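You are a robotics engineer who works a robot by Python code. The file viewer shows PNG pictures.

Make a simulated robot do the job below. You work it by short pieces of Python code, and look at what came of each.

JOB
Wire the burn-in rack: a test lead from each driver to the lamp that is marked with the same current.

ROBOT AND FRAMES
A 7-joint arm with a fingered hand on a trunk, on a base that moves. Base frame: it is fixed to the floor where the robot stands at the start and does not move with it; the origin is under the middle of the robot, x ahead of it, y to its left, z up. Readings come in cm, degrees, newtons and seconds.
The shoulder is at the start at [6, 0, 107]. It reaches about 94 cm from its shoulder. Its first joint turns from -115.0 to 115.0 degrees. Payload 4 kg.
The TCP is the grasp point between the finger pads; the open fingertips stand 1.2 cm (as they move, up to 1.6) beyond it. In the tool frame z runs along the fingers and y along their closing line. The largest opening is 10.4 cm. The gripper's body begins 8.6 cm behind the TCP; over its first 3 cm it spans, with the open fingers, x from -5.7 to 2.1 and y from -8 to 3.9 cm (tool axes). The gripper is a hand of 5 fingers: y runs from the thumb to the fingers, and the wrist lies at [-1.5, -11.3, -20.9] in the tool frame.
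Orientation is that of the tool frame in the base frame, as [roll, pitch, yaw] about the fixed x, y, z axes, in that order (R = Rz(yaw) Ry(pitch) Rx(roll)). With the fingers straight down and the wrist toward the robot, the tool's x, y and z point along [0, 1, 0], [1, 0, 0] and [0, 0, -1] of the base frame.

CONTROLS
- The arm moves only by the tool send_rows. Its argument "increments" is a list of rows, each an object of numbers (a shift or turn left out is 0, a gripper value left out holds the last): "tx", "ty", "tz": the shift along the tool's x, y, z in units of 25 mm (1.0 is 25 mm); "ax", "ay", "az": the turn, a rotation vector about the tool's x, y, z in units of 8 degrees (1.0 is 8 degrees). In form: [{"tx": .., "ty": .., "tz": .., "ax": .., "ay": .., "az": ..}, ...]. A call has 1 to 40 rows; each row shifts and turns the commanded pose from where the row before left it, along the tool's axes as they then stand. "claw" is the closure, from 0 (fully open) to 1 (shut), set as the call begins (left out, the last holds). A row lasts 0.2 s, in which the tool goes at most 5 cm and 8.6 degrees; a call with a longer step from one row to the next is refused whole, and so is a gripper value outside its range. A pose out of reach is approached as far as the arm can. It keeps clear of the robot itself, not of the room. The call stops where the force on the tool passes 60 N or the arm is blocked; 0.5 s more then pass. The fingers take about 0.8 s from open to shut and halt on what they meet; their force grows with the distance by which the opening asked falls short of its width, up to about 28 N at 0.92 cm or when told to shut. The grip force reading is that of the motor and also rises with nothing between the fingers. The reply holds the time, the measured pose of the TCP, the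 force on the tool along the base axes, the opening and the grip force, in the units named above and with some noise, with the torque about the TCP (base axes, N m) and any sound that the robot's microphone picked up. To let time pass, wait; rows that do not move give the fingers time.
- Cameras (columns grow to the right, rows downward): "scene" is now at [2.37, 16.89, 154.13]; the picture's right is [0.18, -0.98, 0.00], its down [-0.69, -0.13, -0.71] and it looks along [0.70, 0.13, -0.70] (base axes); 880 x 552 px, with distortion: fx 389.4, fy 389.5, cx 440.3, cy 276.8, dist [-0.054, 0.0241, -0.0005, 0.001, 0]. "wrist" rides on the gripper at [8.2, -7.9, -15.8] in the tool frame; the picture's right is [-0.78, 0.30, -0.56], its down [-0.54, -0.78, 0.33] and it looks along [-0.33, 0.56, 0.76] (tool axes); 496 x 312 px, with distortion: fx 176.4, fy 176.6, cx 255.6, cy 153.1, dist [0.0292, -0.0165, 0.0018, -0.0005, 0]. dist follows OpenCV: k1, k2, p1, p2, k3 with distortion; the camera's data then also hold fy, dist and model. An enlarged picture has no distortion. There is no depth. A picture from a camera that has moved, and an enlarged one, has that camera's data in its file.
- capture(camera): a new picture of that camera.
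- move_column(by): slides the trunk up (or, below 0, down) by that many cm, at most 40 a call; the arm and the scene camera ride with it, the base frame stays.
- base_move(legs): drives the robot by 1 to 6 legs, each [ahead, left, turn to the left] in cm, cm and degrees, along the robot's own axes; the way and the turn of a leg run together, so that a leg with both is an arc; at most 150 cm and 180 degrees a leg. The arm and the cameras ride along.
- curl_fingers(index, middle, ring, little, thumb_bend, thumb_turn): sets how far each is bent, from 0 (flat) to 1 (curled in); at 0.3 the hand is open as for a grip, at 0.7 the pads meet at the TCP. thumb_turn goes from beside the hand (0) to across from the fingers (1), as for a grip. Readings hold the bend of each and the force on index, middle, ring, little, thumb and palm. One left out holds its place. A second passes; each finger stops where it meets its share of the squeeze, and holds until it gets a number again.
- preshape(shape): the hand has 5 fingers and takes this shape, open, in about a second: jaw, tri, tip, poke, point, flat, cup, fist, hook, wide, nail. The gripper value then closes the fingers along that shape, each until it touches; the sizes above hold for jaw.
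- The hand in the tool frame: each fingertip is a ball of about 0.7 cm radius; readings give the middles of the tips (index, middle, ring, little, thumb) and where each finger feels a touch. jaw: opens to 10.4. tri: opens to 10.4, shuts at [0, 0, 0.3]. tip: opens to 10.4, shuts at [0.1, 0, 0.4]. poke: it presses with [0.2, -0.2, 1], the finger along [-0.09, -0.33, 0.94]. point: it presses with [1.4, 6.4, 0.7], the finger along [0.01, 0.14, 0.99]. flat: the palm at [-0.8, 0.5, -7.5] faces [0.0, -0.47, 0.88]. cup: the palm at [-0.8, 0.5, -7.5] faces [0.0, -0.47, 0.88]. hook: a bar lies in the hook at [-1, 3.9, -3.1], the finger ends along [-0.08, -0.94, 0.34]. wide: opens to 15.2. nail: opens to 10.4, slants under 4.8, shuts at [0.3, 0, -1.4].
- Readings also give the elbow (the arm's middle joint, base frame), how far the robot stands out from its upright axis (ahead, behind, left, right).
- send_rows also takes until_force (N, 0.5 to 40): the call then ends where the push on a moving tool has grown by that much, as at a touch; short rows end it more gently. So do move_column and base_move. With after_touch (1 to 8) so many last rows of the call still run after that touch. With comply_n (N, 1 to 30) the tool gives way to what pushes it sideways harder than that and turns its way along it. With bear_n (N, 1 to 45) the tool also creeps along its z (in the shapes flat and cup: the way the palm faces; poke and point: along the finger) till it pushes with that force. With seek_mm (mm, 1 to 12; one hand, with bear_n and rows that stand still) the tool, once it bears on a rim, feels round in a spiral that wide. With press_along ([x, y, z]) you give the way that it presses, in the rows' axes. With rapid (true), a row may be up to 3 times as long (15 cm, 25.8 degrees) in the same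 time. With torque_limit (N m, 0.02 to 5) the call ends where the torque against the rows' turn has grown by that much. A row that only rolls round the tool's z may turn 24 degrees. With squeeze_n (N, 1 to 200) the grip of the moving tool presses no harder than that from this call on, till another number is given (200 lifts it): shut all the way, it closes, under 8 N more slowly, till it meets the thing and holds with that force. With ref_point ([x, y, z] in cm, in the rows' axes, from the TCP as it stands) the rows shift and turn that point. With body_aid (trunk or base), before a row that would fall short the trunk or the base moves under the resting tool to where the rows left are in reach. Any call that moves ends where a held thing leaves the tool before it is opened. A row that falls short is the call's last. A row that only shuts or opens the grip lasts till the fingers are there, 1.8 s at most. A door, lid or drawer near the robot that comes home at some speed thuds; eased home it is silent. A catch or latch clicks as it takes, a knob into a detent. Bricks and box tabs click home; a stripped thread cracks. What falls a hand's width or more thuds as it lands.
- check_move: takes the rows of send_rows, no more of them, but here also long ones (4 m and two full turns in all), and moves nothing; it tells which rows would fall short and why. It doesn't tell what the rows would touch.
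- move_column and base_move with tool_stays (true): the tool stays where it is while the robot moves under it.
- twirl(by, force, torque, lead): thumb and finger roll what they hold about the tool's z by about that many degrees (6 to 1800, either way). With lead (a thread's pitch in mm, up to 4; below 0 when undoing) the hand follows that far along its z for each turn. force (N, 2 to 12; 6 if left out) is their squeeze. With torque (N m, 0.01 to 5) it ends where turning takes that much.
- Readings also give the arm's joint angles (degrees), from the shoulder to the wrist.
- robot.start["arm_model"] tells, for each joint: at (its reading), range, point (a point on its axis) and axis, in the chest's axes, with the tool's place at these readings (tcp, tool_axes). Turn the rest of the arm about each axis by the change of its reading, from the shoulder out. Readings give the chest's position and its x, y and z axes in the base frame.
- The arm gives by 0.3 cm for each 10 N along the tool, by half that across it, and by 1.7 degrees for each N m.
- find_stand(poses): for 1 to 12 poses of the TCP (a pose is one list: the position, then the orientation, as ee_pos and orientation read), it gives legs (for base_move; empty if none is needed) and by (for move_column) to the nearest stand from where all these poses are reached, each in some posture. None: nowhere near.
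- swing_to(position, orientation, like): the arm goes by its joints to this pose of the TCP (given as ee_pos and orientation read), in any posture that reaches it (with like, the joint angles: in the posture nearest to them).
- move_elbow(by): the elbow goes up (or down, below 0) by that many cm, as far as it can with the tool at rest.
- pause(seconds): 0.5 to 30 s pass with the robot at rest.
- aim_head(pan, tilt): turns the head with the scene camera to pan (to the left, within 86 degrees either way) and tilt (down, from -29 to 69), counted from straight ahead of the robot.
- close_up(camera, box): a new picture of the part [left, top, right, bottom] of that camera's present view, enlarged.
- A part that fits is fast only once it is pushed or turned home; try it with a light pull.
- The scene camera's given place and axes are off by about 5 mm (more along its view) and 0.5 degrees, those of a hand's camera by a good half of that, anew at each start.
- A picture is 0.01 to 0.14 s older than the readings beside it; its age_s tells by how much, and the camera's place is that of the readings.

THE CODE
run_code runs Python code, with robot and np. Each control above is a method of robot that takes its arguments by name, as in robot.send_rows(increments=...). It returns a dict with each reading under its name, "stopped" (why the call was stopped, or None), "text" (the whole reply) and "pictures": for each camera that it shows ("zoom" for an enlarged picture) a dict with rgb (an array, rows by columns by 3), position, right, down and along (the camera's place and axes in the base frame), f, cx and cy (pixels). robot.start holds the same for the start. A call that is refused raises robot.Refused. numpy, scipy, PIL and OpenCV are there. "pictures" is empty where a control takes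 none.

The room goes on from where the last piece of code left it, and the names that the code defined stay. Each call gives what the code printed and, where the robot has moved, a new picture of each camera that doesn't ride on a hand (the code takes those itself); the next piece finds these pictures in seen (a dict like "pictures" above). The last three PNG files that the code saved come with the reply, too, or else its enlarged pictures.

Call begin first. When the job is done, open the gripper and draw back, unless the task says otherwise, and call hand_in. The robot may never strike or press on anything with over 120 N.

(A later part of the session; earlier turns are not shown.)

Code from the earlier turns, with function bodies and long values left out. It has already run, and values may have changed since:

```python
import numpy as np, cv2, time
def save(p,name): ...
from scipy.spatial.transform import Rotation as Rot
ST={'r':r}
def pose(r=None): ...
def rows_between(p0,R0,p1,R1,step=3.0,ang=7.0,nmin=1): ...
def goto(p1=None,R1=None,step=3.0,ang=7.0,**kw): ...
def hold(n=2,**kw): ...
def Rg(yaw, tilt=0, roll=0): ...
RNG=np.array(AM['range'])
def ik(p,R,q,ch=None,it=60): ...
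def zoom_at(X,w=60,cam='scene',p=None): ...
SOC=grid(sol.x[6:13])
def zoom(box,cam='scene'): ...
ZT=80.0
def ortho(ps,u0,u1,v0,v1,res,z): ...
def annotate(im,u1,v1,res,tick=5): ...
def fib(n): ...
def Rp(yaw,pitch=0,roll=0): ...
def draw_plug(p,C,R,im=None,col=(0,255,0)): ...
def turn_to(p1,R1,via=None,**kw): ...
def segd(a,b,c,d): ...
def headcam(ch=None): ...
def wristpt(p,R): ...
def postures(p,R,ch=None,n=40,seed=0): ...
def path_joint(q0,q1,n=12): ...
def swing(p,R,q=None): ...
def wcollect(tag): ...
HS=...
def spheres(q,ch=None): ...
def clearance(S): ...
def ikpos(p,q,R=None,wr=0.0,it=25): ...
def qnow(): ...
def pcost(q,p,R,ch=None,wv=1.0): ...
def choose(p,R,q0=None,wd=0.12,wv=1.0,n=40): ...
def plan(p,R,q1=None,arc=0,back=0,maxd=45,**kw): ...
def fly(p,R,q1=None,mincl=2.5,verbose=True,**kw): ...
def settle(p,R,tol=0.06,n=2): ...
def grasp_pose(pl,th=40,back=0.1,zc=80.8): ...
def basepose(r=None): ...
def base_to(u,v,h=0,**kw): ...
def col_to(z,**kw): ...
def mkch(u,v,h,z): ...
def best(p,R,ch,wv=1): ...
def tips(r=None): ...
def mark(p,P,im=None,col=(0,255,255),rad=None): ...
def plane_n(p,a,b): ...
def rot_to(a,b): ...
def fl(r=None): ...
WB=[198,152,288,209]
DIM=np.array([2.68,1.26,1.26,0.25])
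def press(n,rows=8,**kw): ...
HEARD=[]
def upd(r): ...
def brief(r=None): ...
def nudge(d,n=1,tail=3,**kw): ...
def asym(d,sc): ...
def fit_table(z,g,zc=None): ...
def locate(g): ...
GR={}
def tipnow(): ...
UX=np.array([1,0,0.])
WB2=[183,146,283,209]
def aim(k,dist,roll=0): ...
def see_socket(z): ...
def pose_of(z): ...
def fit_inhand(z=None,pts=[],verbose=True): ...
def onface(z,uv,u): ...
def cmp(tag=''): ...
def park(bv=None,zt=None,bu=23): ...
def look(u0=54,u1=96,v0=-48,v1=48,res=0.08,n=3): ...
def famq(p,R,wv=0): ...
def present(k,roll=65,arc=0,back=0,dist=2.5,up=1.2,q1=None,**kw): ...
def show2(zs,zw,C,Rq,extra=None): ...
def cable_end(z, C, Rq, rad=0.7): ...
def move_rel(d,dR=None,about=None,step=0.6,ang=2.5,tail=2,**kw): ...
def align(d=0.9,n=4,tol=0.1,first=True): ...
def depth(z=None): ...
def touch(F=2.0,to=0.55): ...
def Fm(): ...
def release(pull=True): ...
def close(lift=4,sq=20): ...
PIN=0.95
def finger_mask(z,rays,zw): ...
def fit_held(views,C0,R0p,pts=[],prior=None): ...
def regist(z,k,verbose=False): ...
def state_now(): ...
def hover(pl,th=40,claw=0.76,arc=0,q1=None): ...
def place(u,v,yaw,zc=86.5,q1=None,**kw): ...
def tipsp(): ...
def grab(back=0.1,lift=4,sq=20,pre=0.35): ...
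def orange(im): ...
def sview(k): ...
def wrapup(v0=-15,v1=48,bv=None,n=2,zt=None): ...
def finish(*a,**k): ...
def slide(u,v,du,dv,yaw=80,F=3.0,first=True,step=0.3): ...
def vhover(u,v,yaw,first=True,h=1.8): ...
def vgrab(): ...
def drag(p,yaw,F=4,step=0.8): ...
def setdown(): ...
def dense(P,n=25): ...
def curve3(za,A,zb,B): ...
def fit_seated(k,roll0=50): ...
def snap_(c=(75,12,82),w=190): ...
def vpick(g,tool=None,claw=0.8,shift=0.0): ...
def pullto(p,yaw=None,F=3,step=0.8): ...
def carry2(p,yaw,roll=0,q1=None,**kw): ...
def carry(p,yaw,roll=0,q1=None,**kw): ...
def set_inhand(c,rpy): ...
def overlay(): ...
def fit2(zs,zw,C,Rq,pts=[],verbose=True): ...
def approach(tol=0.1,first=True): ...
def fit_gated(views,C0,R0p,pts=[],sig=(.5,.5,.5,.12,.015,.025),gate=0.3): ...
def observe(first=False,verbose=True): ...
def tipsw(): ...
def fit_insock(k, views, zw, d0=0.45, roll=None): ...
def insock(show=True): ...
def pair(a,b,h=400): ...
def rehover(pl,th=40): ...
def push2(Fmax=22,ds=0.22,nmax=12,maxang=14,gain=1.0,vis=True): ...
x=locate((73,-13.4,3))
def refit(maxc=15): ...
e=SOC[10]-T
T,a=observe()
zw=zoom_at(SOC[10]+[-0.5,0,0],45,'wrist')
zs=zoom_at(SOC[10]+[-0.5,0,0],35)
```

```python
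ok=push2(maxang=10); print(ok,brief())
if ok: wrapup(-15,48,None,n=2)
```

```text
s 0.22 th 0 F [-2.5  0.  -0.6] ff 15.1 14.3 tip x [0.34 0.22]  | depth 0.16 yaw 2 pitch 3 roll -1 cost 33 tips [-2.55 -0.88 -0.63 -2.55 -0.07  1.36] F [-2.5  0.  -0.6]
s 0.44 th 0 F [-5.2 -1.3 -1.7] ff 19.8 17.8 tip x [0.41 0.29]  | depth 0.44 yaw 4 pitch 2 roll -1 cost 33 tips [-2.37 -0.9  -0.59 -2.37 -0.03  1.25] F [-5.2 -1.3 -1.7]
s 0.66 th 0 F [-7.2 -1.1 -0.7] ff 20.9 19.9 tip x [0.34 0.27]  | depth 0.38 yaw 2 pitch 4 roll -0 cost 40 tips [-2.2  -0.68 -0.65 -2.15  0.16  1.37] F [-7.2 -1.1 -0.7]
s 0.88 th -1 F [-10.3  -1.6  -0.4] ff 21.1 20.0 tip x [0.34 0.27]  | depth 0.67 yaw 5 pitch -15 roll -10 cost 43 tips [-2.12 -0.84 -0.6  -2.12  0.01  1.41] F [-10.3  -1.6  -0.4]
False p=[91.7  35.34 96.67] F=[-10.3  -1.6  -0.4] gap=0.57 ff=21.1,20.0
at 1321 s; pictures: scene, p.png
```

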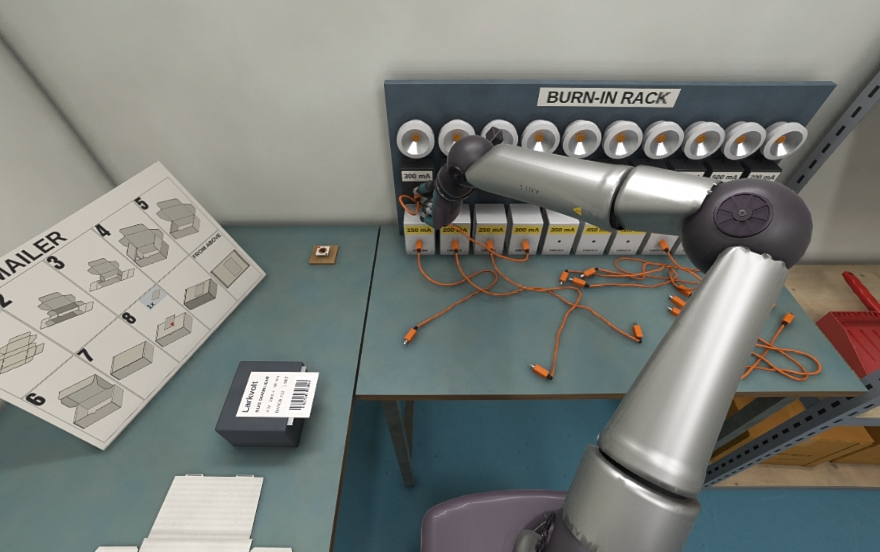

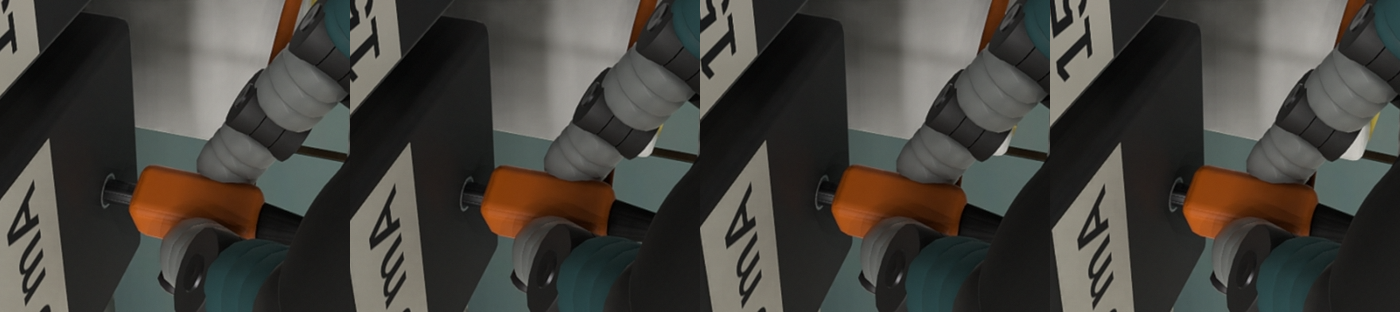

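```python
def push2(Fmax=22,ds=0.22,nmax=12,maxang=10,gain=1.0):
    n0=len(HEARD); snapped=lambda: any('snap' in str(h[1]) for h in HEARD[n0:]); k=GR['k']
    tips=lambda: np.array(ST['r']['fingertips'])[[0,4]]
    p0,R0=pose(); t0=tips(); M0=p0+R0@t0.mean(0); b0=R0@(t0[1]-t0[0]); n=np.cross(b0,UX); n/=np.linalg.norm(n)
    ang=lambda b: np.arcsin(b[0]/np.linalg.norm(b))
    pc,Rc=p0.copy(),R0.copy(); s=0; ims=[]; th=0; bad=False
    for i in range(nmax):
        t=tips(); s+=ds
        want=np.clip(gain*(ang(b0)-ang(R0@(t[1]-t[0]))),-0.05,np.radians(maxang)); th+=np.clip(want-th,-0.06,0.06)
        Rn=Rot.from_rotvec(n*th).as_matrix()@R0
        pn=M0-Rn@t.mean(0); pn[0]=(M0-Rn@t0.mean(0))[0]+s
        r=upd(robot.send_rows(increments=rows_between(pc,Rc,pn,Rn,0.15,2)+[{'tx':0}]*2)); pc,Rc=pn,Rn
        F=Fm(); tp=tipsp()
        print('s %.2f th %.0f'%(s,np.degrees(th)),'ff',r['finger forces'][0],r['finger forces'][4],'SNAP' if snapped() else '',end=' | ')
        x,C,Rq=insock(); ims.append(GR['imt'][:,100:450]); tilt=max(abs(x[1]),abs(x[2]))
        if snapped() or r['stopped'] or -F[0]>Fmax or (tipsw()[:,0].max()-SOC[k][0])>-0.6 or (tilt>14 and bad): break
        bad=tilt>10
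    GR['imp']=np.hstack(ims[-4:]); save({'rgb':GR['imp']},'p.png')
    if snapped() and -Fm()[0]<9: press(10,3); print('home',brief())
    return snapped()
push=push2
print(finish(-15,48,None,n=2))
```

```text
HEARD 1322.3 snap
s 0.22 th 0 ff 20.8 20.0 SNAP | depth 0.98 yaw 9 pitch -13 roll -3 cost 53 tips [-1.88 -0.88 -0.67 -1.88 -0.04  1.34] F [-8.7 -0.1 -1.1]
home p=[92.2  35.26 96.58] F=[-8.6 -0.4 -0.8] gap=0.57 ff=20.5,20.0
pull p=[91.87 35.33 96.56] F=[ 3.4  2.2 -1.5] gap=0.59 ff=18.8,18.3 depth 0.87
p=[ 88.59  33.17 101.63] F=[-0.1 -0.5  0.4] gap=2.41 ff=0.0,0.0
True
at 1336 s; pictures: scene, p.png, map.png
```

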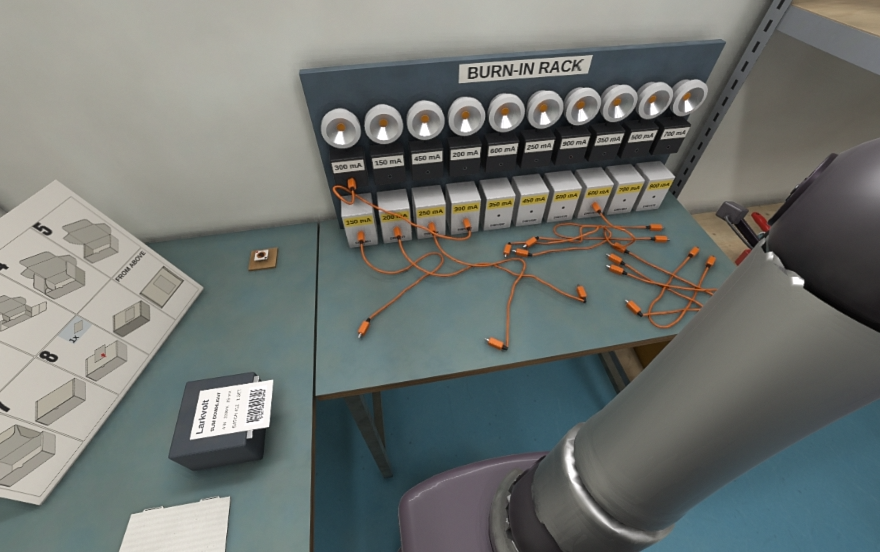

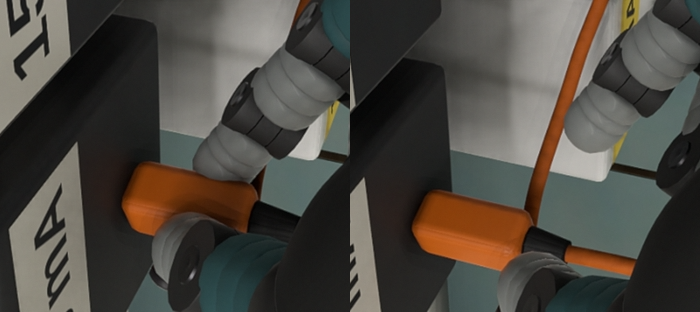

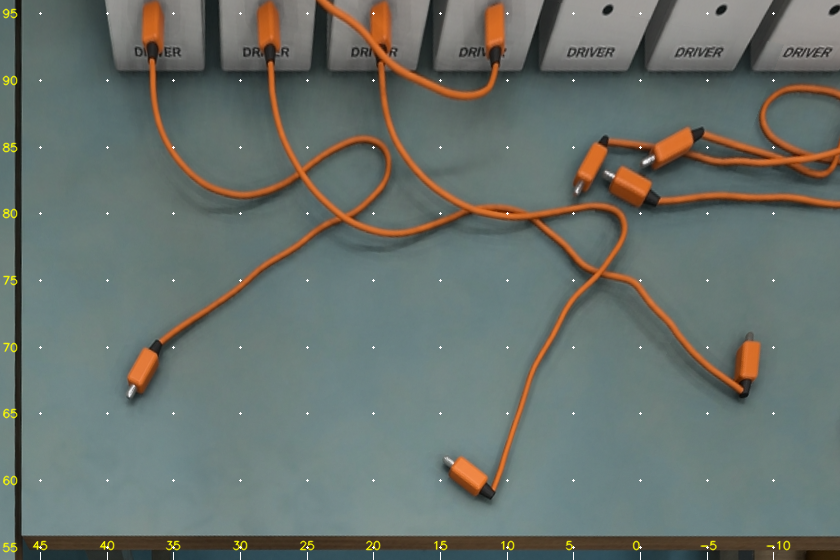

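```python
x=locate((68.3,37.3,158)); print(RNG.T)
for th in (40,35):
    gp,gR=grasp_pose(x,th,zc=80.95); q=famq(gp,gR); print(th,np.round(q),pcost(q,gp,gR,wv=0),clearance(spheres(q))[12:].min())
hover(x,40); grab(back=0.3); refit()
```

```text
locate [ 68.18  37.26 150.32] 0.91
[[-112.  -18. -147.    2. -164. -115. -172.]
 [ 112.  155.  147.  152.  164.  115.  172.]]
40 [   8.   47.   18.   96. -131.  -56.  103.] 0.0 16.589283670342184
35 [   7.   45.   18.   99. -130.  -52.  101.] 0.0 17.825129452939308
fly 3 clear 8.9 low 88.9 [   7.   36.   16.   96. -131.  -64.  112.]
wrist fit [ 68.27  36.98 151.18] 0.85 d [ 0.09 -0.28  0.85] [   5.   44.   13.   97. -128.  -60.  104.]
touch p=[68.64 37.02 81.34] F=[-0.4 -0.2  0.5] gap=2.34 ff=0.0,0.7
pre p=[68.63 36.99 81.31] F=[0.1 0.3 4.4] gap=2.37 ff=1.3,3.5 [ 0.26 -1.98 -0.23  0.12  2.03 -0.25]
closed p=[68.64 37.03 81.06] F=[-0.4 -0.5  2.9] gap=0.53 ff=19.0,21.7
in hand [ 0.67  0.21 -0.6 ] rpy [-3.  0.  5.] cost 3 mid [ 0.38  0.23 -0.15] lag [-0.01 -0.23  0.15]
[ 0.42 -0.83 -0.22  0.33  1.28 -0.07]
in hand [ 0.62  0.19 -0.7 ] rpy [-6.  0.  6.] cost 3 mid [ 0.26  0.23 -0.29] lag [-0.02  0.15  0.  ]
lifted p=[68.67 36.87 85.15] F=[-0.2 -0.3  0.2] gap=0.51 ff=8.8,8.8 [ 0.33 -0.82 -0.34  0.2   1.27 -0.24]
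in hand [ 0.61  0.2  -0.7 ] rpy [-5.  0.  5.] cost 3 mid [ 0.26  0.23 -0.29] lag [-0.02  0.15  0.  ]
at 1356 s; pictures: scene, g.png
```

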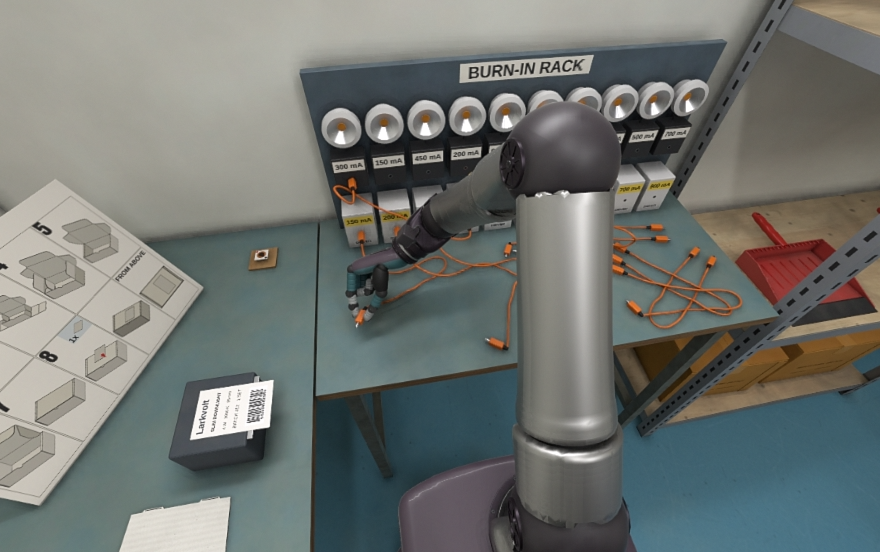

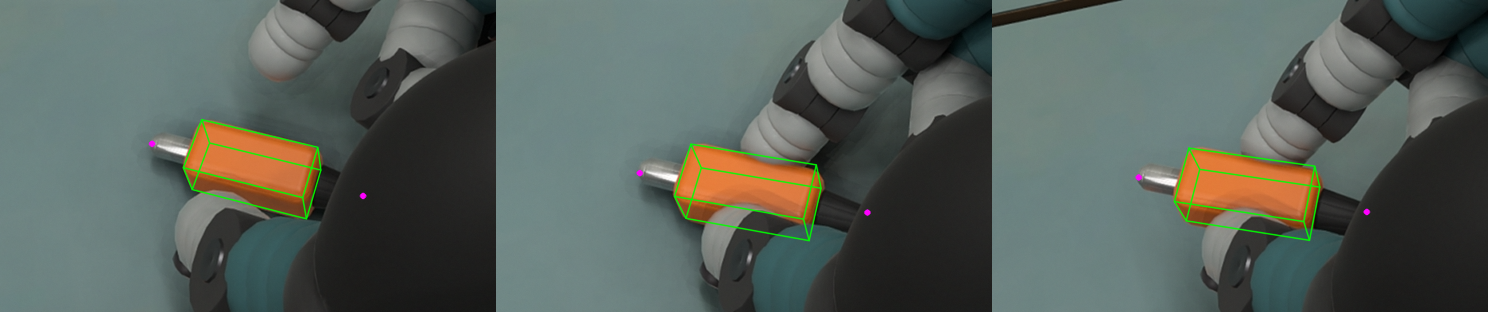

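```python
carry2((66,36,93),110,10); carry2((67,34,96),55,30); carry2((73,30,98),0,55); refit()
upd(robot.aim_head(pan=0,tilt=48))
save(zoom_at(np.array([80,26,88.]),260),'z.png')
```

```text
fly 2 clear 4.5 low 84.5 [   2.   13.    9.  119. -117.  -41.  136.]
p=[66.03 35.97 92.94] F=[0.6 0.1 0.4] gap=0.54 ff=9.5,9.5
fly 12 clear 11.8 low 91.8 [ 64.  42. 103. 125. 116. -43. -52.]
p=[66.98 33.94 96.05] F=[-0.5  0.5  0.2] gap=0.48 ff=9.1,9.0
fly 3 clear 14.8 low 94.8 [ 64.  28.  96. 121. 125. -39.   1.]
p=[73.03 30.03 97.95] F=[-0.3  0.1  0.2] gap=0.47 ff=9.2,9.0
in hand [ 0.64  0.18 -0.68] rpy [-5. -0.  5.] cost 4 mid [ 0.38  0.14 -0.25] lag [ 0.01 -0.13  0.05]
at 1376 s; pictures: scene, z.png
```

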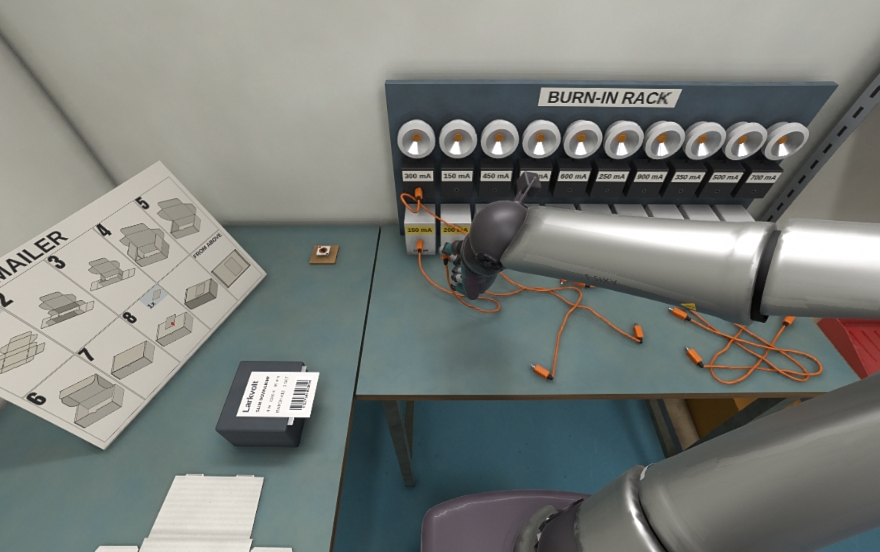

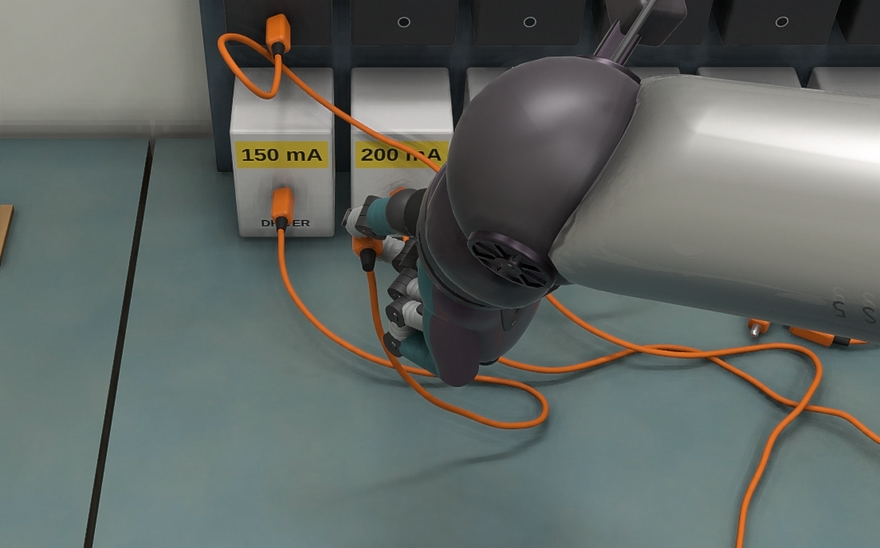

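```python
def approach(tol=0.1,first=False):
    ok=align(tol=tol,first=first); im=GR['ima']
    if ok:
        GR['dp']=touch(); k=GR['k']; zw=zoom_at(SOC[k]+[-0.5,0,0],60,'wrist')['rgb']; zs=zoom_at(SOC[k]+[-0.8,0,0],45)['rgb']
        im=np.hstack([im,pair(zw[:,90:400],zs[:,220:660])])
    save({'rgb':im},'w.png'); return ok
present(11,66,mincl=2,dist=3.0,up=0.5); print(approach())
```

```text
fly 1 clear 4.6 low 94.6 [ 44.  47.  74.  93. 130. -43. -16.]
p=[88.19 27.34 97.17] F=[ 0.1 -0.  -0.2] gap=0.46 ff=14.5,14.4
hand [ 0.64  0.2  -0.58] [0. 0. 5.] cost 18 [0.64, 0.9] | tip-soc [-3.02 -0.17  0.55] axis [ 1.  0. -0.]
hand [ 0.63  0.25 -0.59] [-2.  0.  5.] cost 23 [0.59, 0.9] | tip-soc [-1.05  0.06  0.27] axis [1. 0. 0.]
hand [ 0.62  0.25 -0.57] [-1.  0.  6.] cost 23 [0.6, 0.89] | tip-soc [-0.64 -0.   -0.26] axis [1.   0.01 0.01]
hand [ 0.66  0.2  -0.7 ] [-2.  1.  5.] cost 23 [0.53, 0.93] | tip-soc [-0.84  0.1  -0.1 ] axis [ 1.    0.01 -0.  ]
touch depth 0.31 stopped p=[91.37 27.43 96.84] F=[-0.1  0.   0.1] gap=0.56 ff=8.9,9.0
True
at 1385 s; pictures: scene, w.png
```

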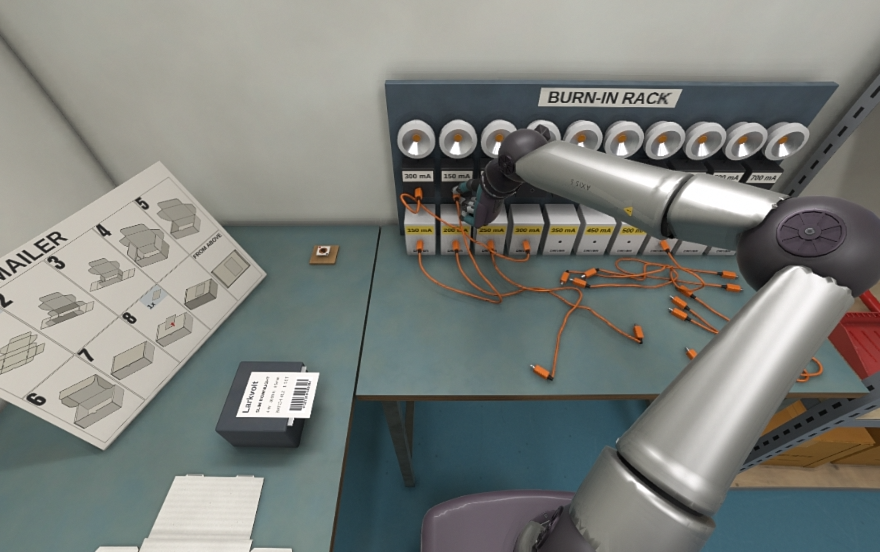

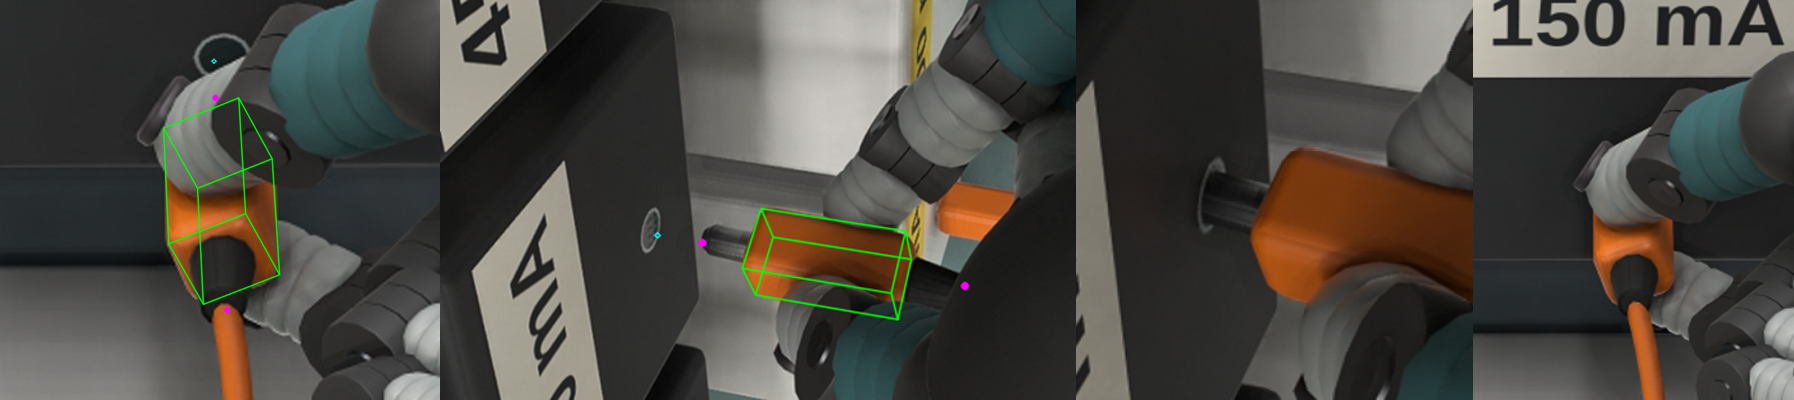

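```python
print(finish(-30,40,2,n=3))
```

```text
s 0.22 th 0 ff 9.3 9.4  | depth 0.27 yaw 2 pitch 1 roll -26 cost 51 tips [-2.34 -0.63 -0.56 -2.24  0.19  1.65] F [-1.5 -0.3  0.1]
s 0.44 th 0 ff 12.7 12.2  | depth 0.42 yaw 2 pitch -2 roll -25 cost 43 tips [-2.18 -0.5  -0.57 -2.    0.23  1.52] F [-2.7 -0.8 -0.4]
s 0.66 th -2 ff 20.4 19.9  | depth 0.52 yaw -1 pitch 4 roll -1 cost 13 tips [-2.09 -0.56 -0.55 -2.01  0.06  1.34] F [-7.1 -1.4  0.2]
s 0.88 th -2 ff 21.4 20.2  | depth 0.61 yaw -1 pitch 4 roll -1 cost 14 tips [-2.23 -0.64 -0.46 -2.15 -0.02  1.43] F [-9.  -1.   0.1]
s 1.10 th -2 ff 22.5 19.8  | depth 0.54 yaw -1 pitch 4 roll -1 cost 15 tips [-1.86 -0.53 -0.73 -1.84  0.08  1.29] F [-11.7  -2.5  -1.1]
HEARD 1391.9 snap
s 1.32 th 0 ff 22.2 19.8 SNAP | depth 0.76 yaw -0 pitch 6 roll -1 cost 18 tips [-1.6  -0.52 -0.76 -1.51  0.09  1.26] F [-9.8 -2.3 -1. ]
pull p=[92.11 27.64 96.77] F=[ 2.8 -0.3  0.8] gap=0.42 ff=19.0,20.1 depth 1.03
p=[ 88.81  25.63 101.8 ] F=[-0.5  0.3  0.2] gap=2.55 ff=0.0,0.0
base [23.06  1.87 -0.05]
True
at 1407 s; pictures: scene, p.png, map.png
```

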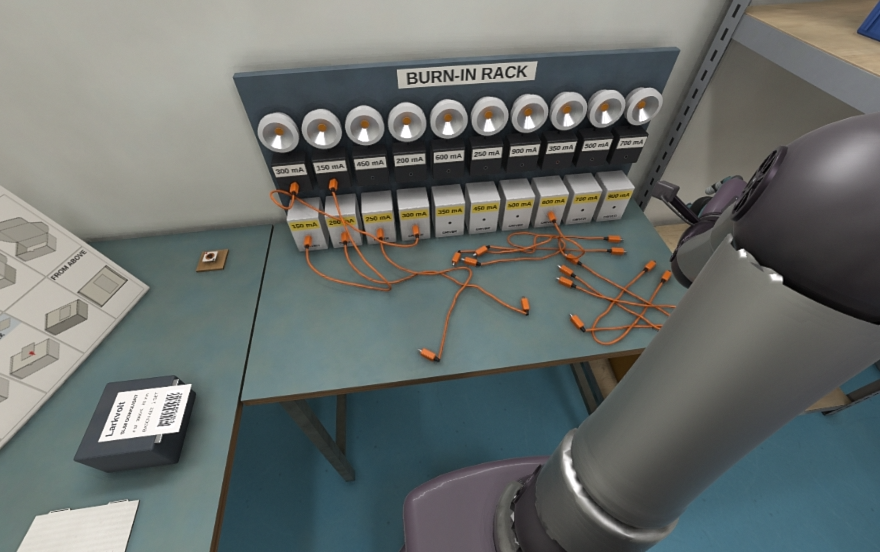

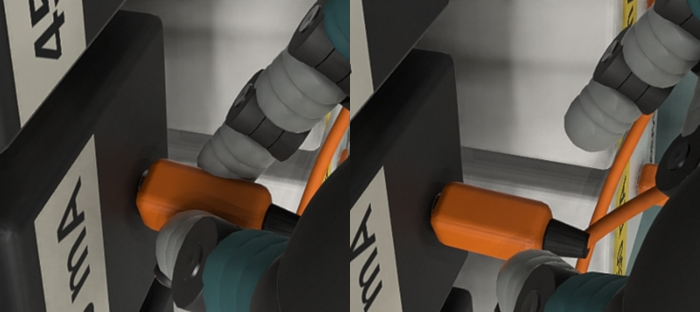

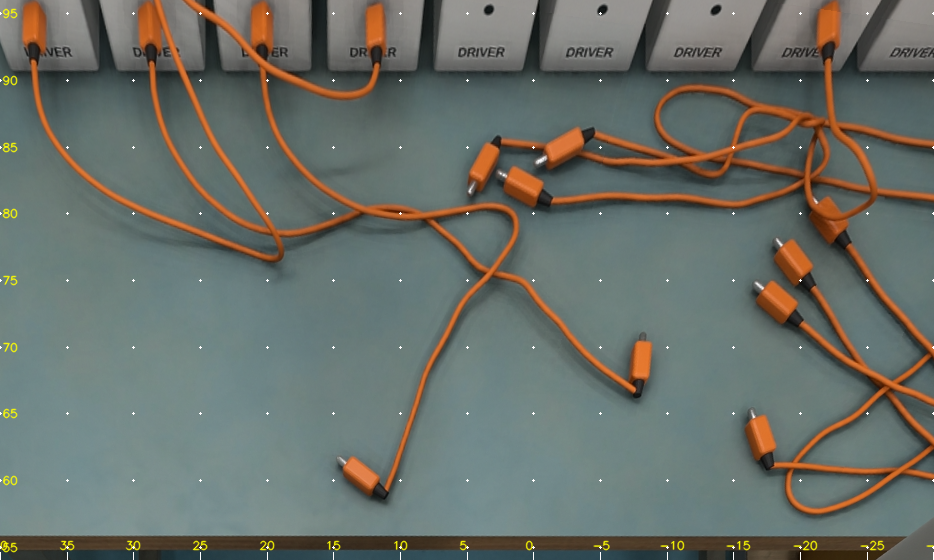

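```python
ims=[]
for k in (10,11,0,1,2,3,7):
    (c,r,d),z=fit_seated(k); print(k,'cost %.0f roll %.0f out %.2f'%(c,r,d)); ims.append(z['rgb'][110:440,320:560])
save({'rgb':np.hstack(ims)},'p.png')
z=zoom_at(np.array([83,-8,80.6]),190); im=ortho([z],72,92,-30,10,0.03,ZT+0.6); save({'rgb':annotate(im,92,10,0.03)},'w.png')
```

```text
10 cost 213 roll 68 out -0.05
11 cost 235 roll 66 out 0.02
0 cost 131 roll 72 out 0.07
1 cost 1153 roll 54 out -0.22
2 cost 115 roll 63 out 0.08
3 cost 155 roll 72 out 0.23
7 cost 160 roll 43 out 0.01
at 1407 s; pictures: p.png, w.png
```

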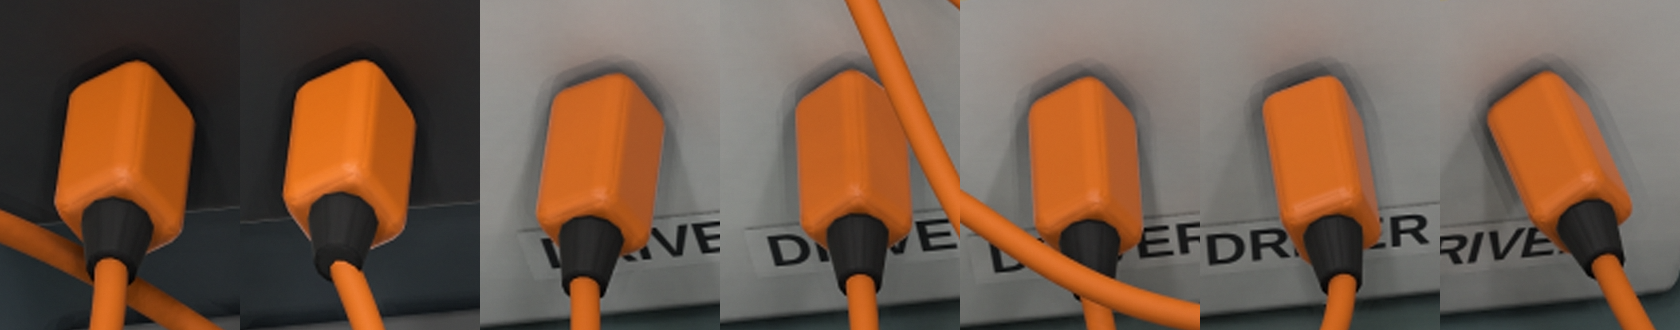

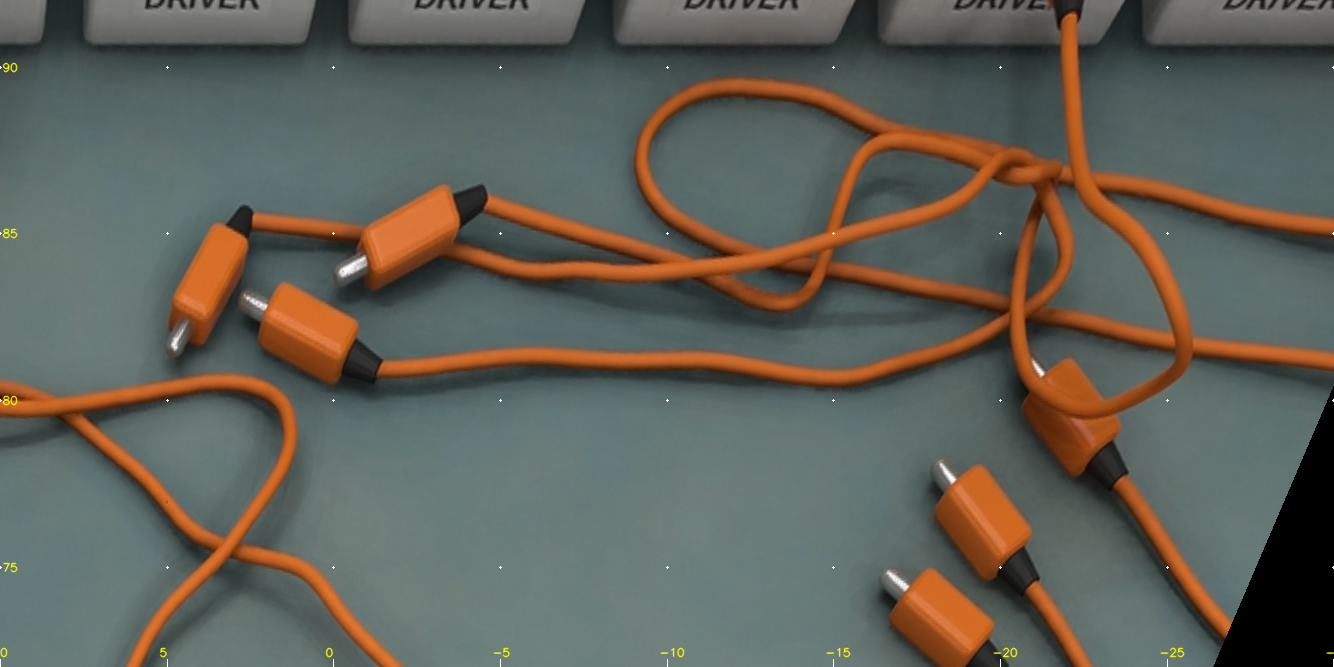

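```python
for nm,g in (('Ea',(84.7,-2.2,125)),('Eb',(82,0.7,65)),('F2',(83.5,3.8,155))):
    x=locate(g)
    for ty in (65,90,105,125,155):
        gp,gR=grasp_pose((x[0],x[1],ty),0,0,zc=80.85); q=famq(gp,gR); S=spheres(q); S2=S.copy(); S2[:,2]=np.maximum(S2[:,2],86); print(nm,ty,np.round(q),'%.1f'%clearance(S2).min())
```

```text
locate [ 84.82  -2.26 114.64] 0.71
Ea 65 [ 32.  45.  44. 100.  90. -39. -89.] 2.4
Ea 90 [  54.   65.   72.  100.   81.  -44. -123.] 1.7
Ea 105 [  -9.   40.  -25.   98. -103.  -29.   93.] 1.3
Ea 125 [   9.   41.   -6.   91. -121.  -36.   86.] 0.4
Ea 155 [  12.   48.   -5.   78. -131.  -58.   71.] 0.2
locate [81.96  0.78 61.82] 1.0
Eb 65 [ 29.  42.  43. 106.  89. -40. -82.] 4.6
Eb 90 [  53.   62.   72.  107.   78.  -44. -114.] 4.5
Eb 105 [-12.  36. -23. 104. -99. -25.  90.] 4.1
Eb 125 [   2.   38.  -12.   99. -112.  -35.   80.] 3.3
Eb 155 [  12.   44.   -1.   87. -131.  -53.   70.] 3.1
locate [ 83.44   3.75 151.16] 0.88
F2 65 [ 18.  40.  34. 102.  96. -37. -82.] 3.8
F2 90 [  41.   52.   58.  104.   85.  -35. -109.] 3.1
F2 105 [  44.   52.   58.  102.   98.  -25. -136.] 2.7
F2 125 [ -10.   40.  -22.   97. -106.  -38.   82.] 1.8
F2 155 [   9.   45.   -1.   84. -131.  -51.   74.] 1.6
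at 1407 s; pictures: 1908_zoom.png, 1910_zoom.png, 1912_zoom.png
```

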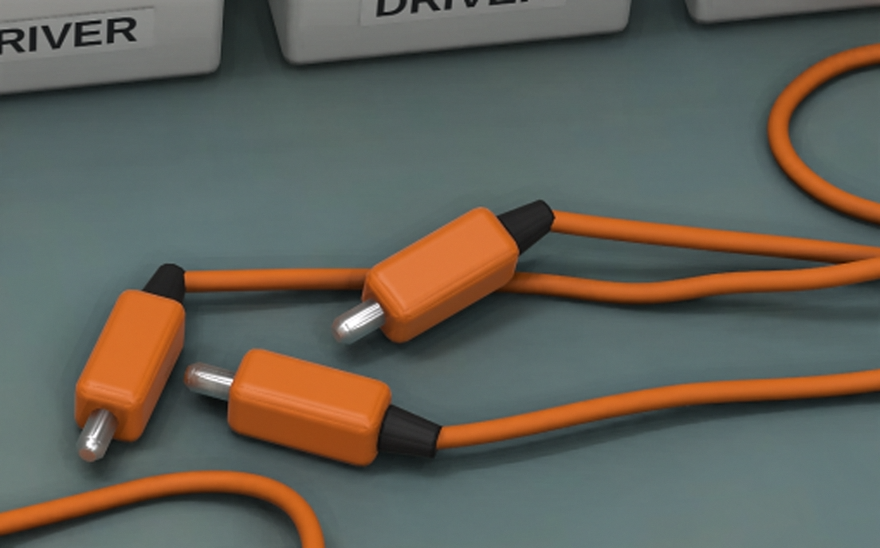

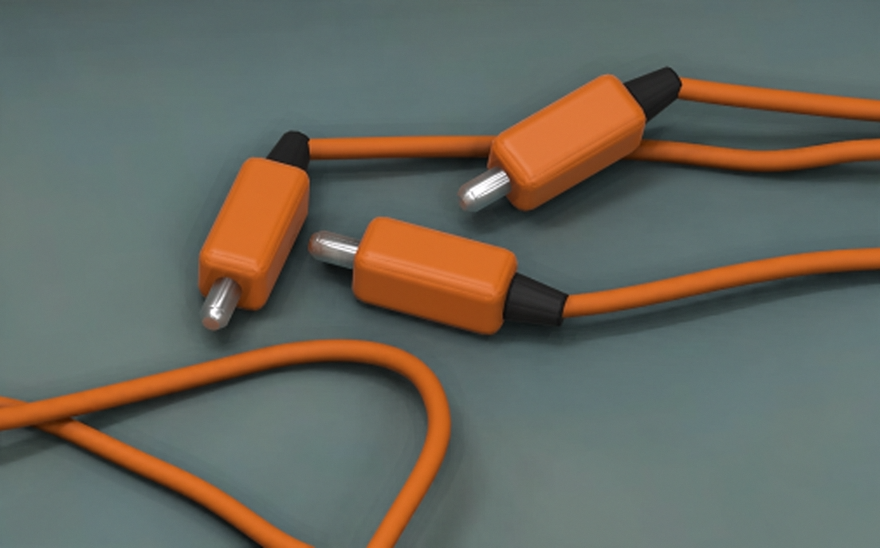

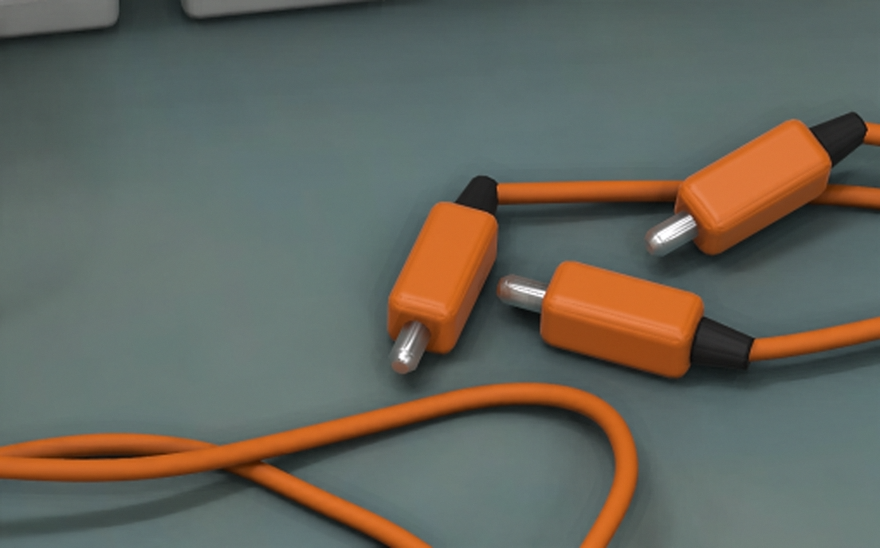

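```python
hold(3,claw=0.79); gp,gR=grasp_pose((84.6,-2.3,100),0,0,zc=80.85); GR.update(th=0)
q1=ik(gp+[-3,0,9],gR,[58,60,75,105,85,-40,-130])[0]; print(np.round(q1)); fly(gp+[-3,0,9],gR,q1)
goto(gp+[0,0,2.2],gR,step=1.2); hold(1); print(brief(),np.round(qnow()))
z=zoom_at(np.r_[84.6,-2.3,81],110,'wrist'); xw,qw=fit_table(z,(84.6,-2.3,118),81.1); print(xw,qw)
save({'rgb':pair(draw_plug(z,np.r_[xw[:2],81.1],Rp(xw[2])),zoom_at(np.array([86,-20,81.5]),40))},'w.png')
```

```text
[  63.   56.   83.  102.  102.  -44. -146.]
fly 4 clear 6.4 low 88.8 [  63.   56.   83.  102.  102.  -44. -146.]
p=[84.43 -2.35 83.45] F=[ 0.  -0.  -0.3] gap=2.15 ff=0.1,0.0 [  57.   62.   74.   99.   93.  -39. -142.]
[ 84.48  -2.3  110.96] 0.6375
at 1417 s; pictures: scene, w.png
```

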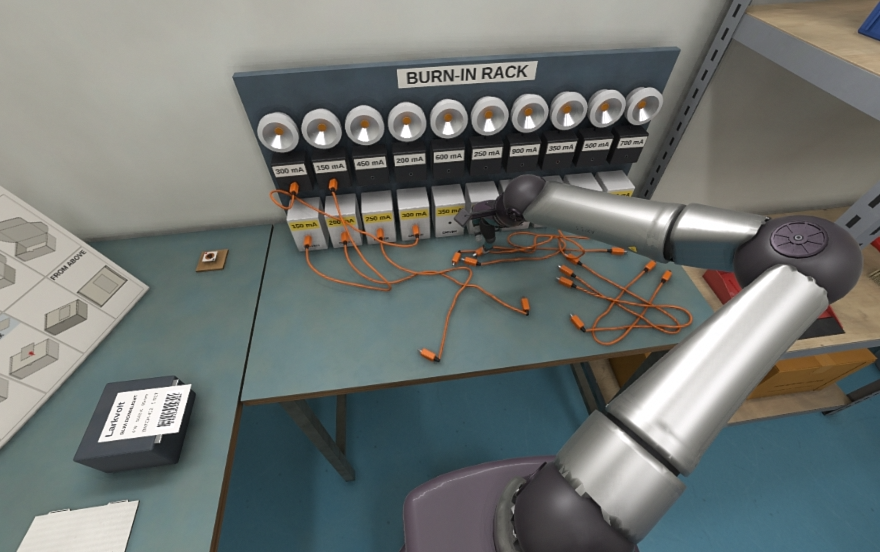

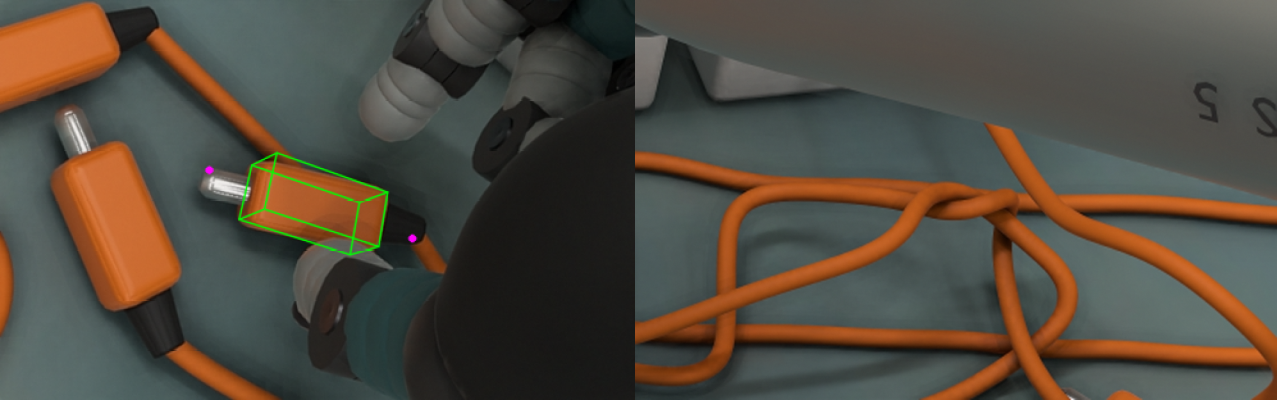

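```python
nudge([-2,0,6],n=5,tail=0)
X=np.array([85.5,-20.3,81.7]); ims=[]
for yaw,off in ((90,[-1.5,-4.5,7]),(45,[-5,-4,7]),(0,[-6,-1.5,7.5])):
    p=X+off; R=Rg(yaw,0); q,e=ik(p,R,qnow()); fly(p,R,q if e<1e-3 else famq(p,R),verbose=True); hold(2)
    ims.append(zoom_at(X,75,'wrist')['rgb'])
save({'rgb':np.hstack([cv2.resize(i,None,fx=1.3,fy=1.3,interpolation=cv2.INTER_CUBIC) for i in ims])},'w.png')
```

```text
fly 6 clear 3.6 low 86.9 [  24.   38.  -13.   83. -132.  -36.  115.]
fly 2 clear 3.9 low 86.9 [ -12.   40.  -51.   95. -139.  -25.  171.]
fly 6 clear 3.1 low 86.6 [ 34.  38.  30.  86. 119. -68. -72.]
at 1441 s; pictures: scene, w.png
```

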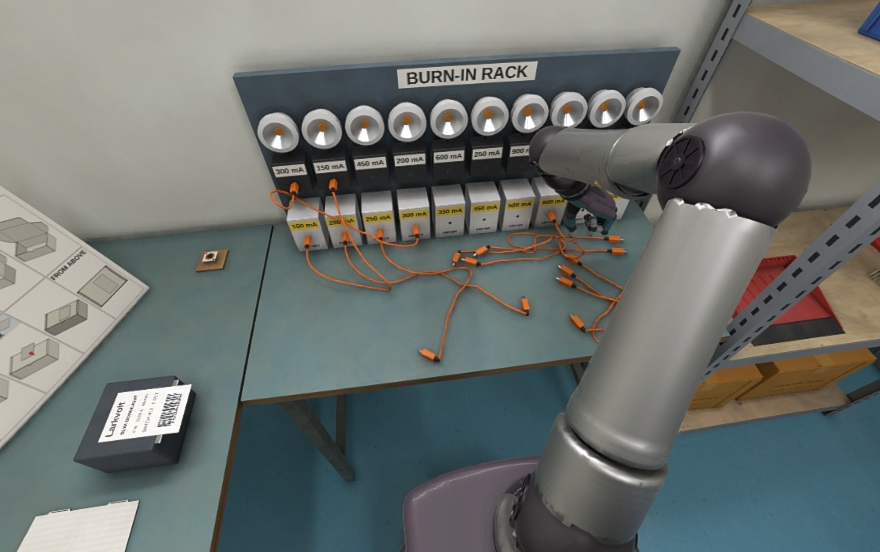

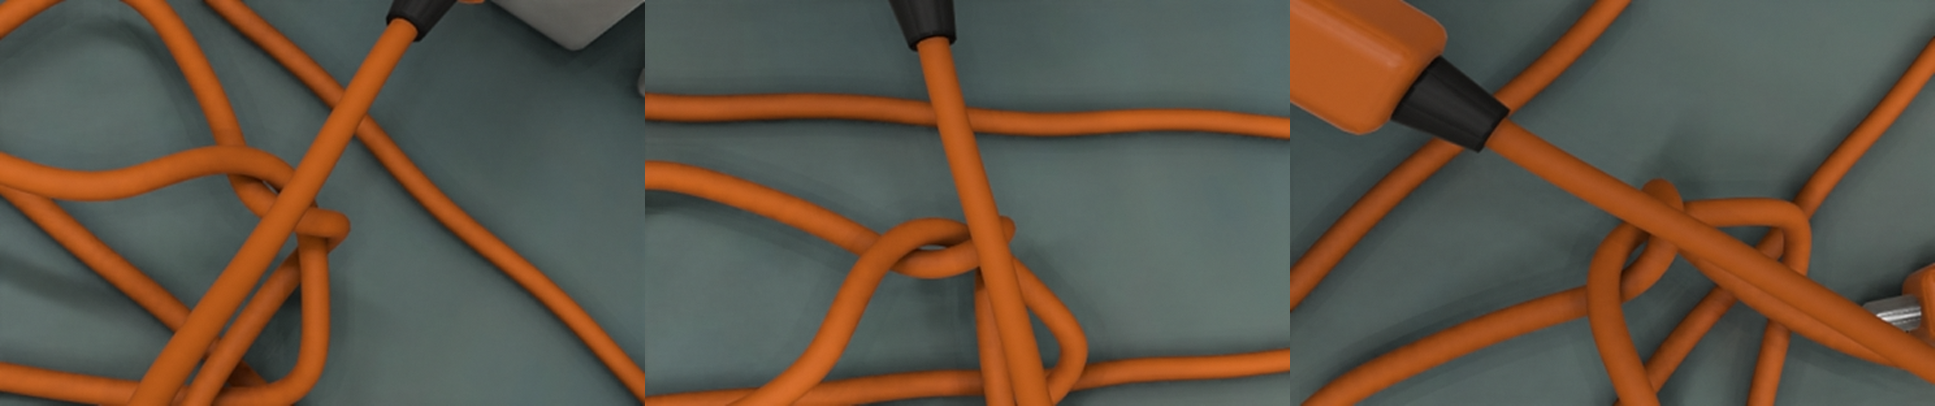

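```python
print(HS)
for th in (35,40,45):
  for roll in (40,50,60,66):
    R=Rg(0,th,roll); p=np.array([-1.34-0.6,0,0])-Rot.from_euler('x',roll,degrees=True).apply([0,0.2,-0.6]); S=np.c_[p+HS[:,:3]@R.T,HS[:,3]]
    d=[ (np.linalg.norm(S[:,:3]-np.array([u,-8,0]),axis=1)-S[:,3]).min() for u in (-1.5,-2.7,-3.7,-5,-7)]
    print(th,roll,np.round(d,1))
gp,gR=grasp_pose((84.5,-2.3,103),0,0,zc=80.85); GR.update(th=0)
q1=ik(gp+[-3,0,9],gR,[58,60,75,105,85,-40,-130])[0]; fly(gp+[-3,0,9],gR,q1)
goto(gp+[0,0,2.2],gR,step=1.2); hold(1)
r=nudge([0,0,-1.9],n=10,tail=0,until_force=3); hold(2); print('down',brief())
hold(6,claw=1.0,squeeze_n=8); hold(4,claw=1.0,squeeze_n=18); print('closed',brief()); a=zoom(WB,'wrist')
nudge([-0.5,0,3],n=4,tail=1); print(brief()); save({'rgb':pair(a,zoom(WB,'wrist'))},'w.png')
```

```text
[[  0.    0.    0.3   1. ]
 [  0.    2.5  -3.    1.3]
 [  0.   -3.   -3.    1.3]
 [ -1.    3.   -5.    1.5]
 [ -3.8   2.5  -5.5   1.5]
 [ -3.6  -0.5  -6.    1.3]
 [ -1.7  -1.   -9.5   4. ]
 [ -1.5  -5.  -13.    4.2]
 [ -1.5  -8.  -16.5   4.5]
 [ -1.5 -11.3 -20.9   5.5]
 [  8.6  -8.6 -16.8   2.8]
 [  4.   -9.  -17.    1.5]]
35 40 [3.3 2.8 2.2 1.7 1.9]
35 50 [3.2 2.5 1.9 1.4 1.6]
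35 60 [3.3 2.6 2.  1.5 1.1]
35 66 [3.5 2.8 2.2 1.5 0.4]
40 40 [3.4 3.  2.4 1.9 1.9]
40 50 [3.4 2.9 2.3 1.7 1.7]
40 60 [3.6 3.1 2.4 1.9 1.3]
40 66 [3.7 3.3 2.7 2.  0.7]
45 40 [3.6 3.1 2.7 2.1 2. ]
45 50 [3.6 3.1 2.7 2.  1.9]
45 60 [3.8 3.3 2.9 2.3 1.6]
45 66 [4.  3.5 3.1 2.4 1.1]
fly 2 clear 3.4 low 86.8 [  64.   58.   84.  102.  104.  -45. -151.]
down p=[84.64 -2.46 81.5 ] F=[-0.1  0.1  0.3] gap=2.15 ff=0.1,0.0
closed p=[84.64 -2.46 81.52] F=[-0.2 -0.1 -0. ] gap=0.72 ff=15.6,15.8
p=[84.18 -2.37 84.3 ] F=[-0.1 -0.5  0.2] gap=0.72 ff=15.7,15.7
at 1454 s; pictures: scene, w.png
```

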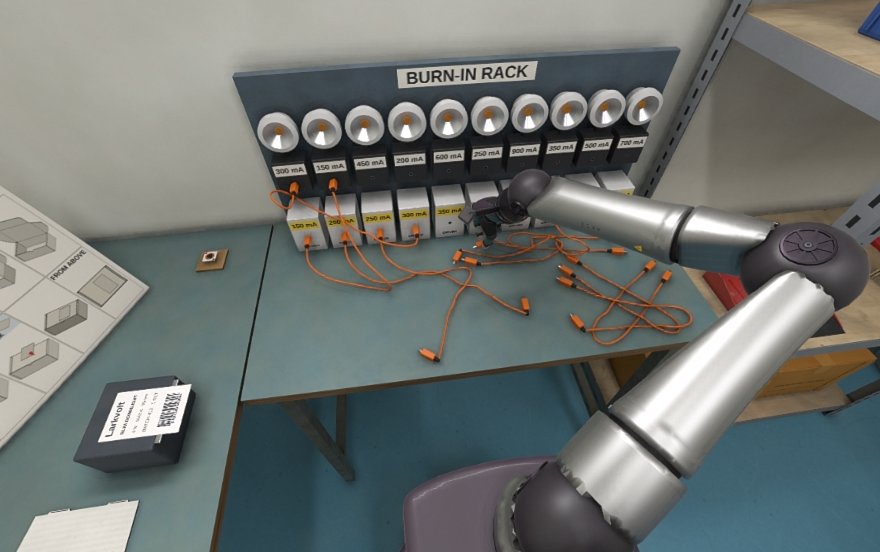

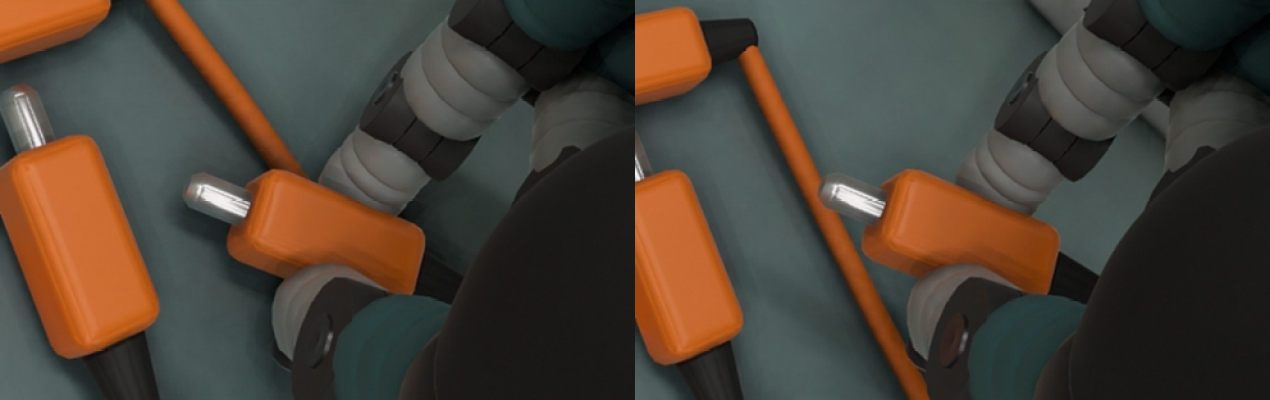

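```python
pullto((81,-5,85),105,F=2.5); pullto((76.5,-8,83.5),112,F=2.5); setdown()
park(); ps=look(60,94,-35,15,0.05,2)
```

```text
p=[81.13 -5.15 85.1 ] F=[ 0.1 -0.2 -0.4] gap=0.72 ff=15.7,15.6 [  66.   63.   80.  104.   99.  -40. -154.]
p=[76.39 -8.08 83.65] F=[ 0.2 -0.2  0.1] gap=0.72 ff=15.8,15.7 [  77.   67.   83.  109.  103.  -39. -169.]
down p=[76.34 -7.98 81.34] F=[-0.3  0.   0.1] gap=0.71 ff=16.1,16.1
at 1476 s; pictures: scene, map.png
```

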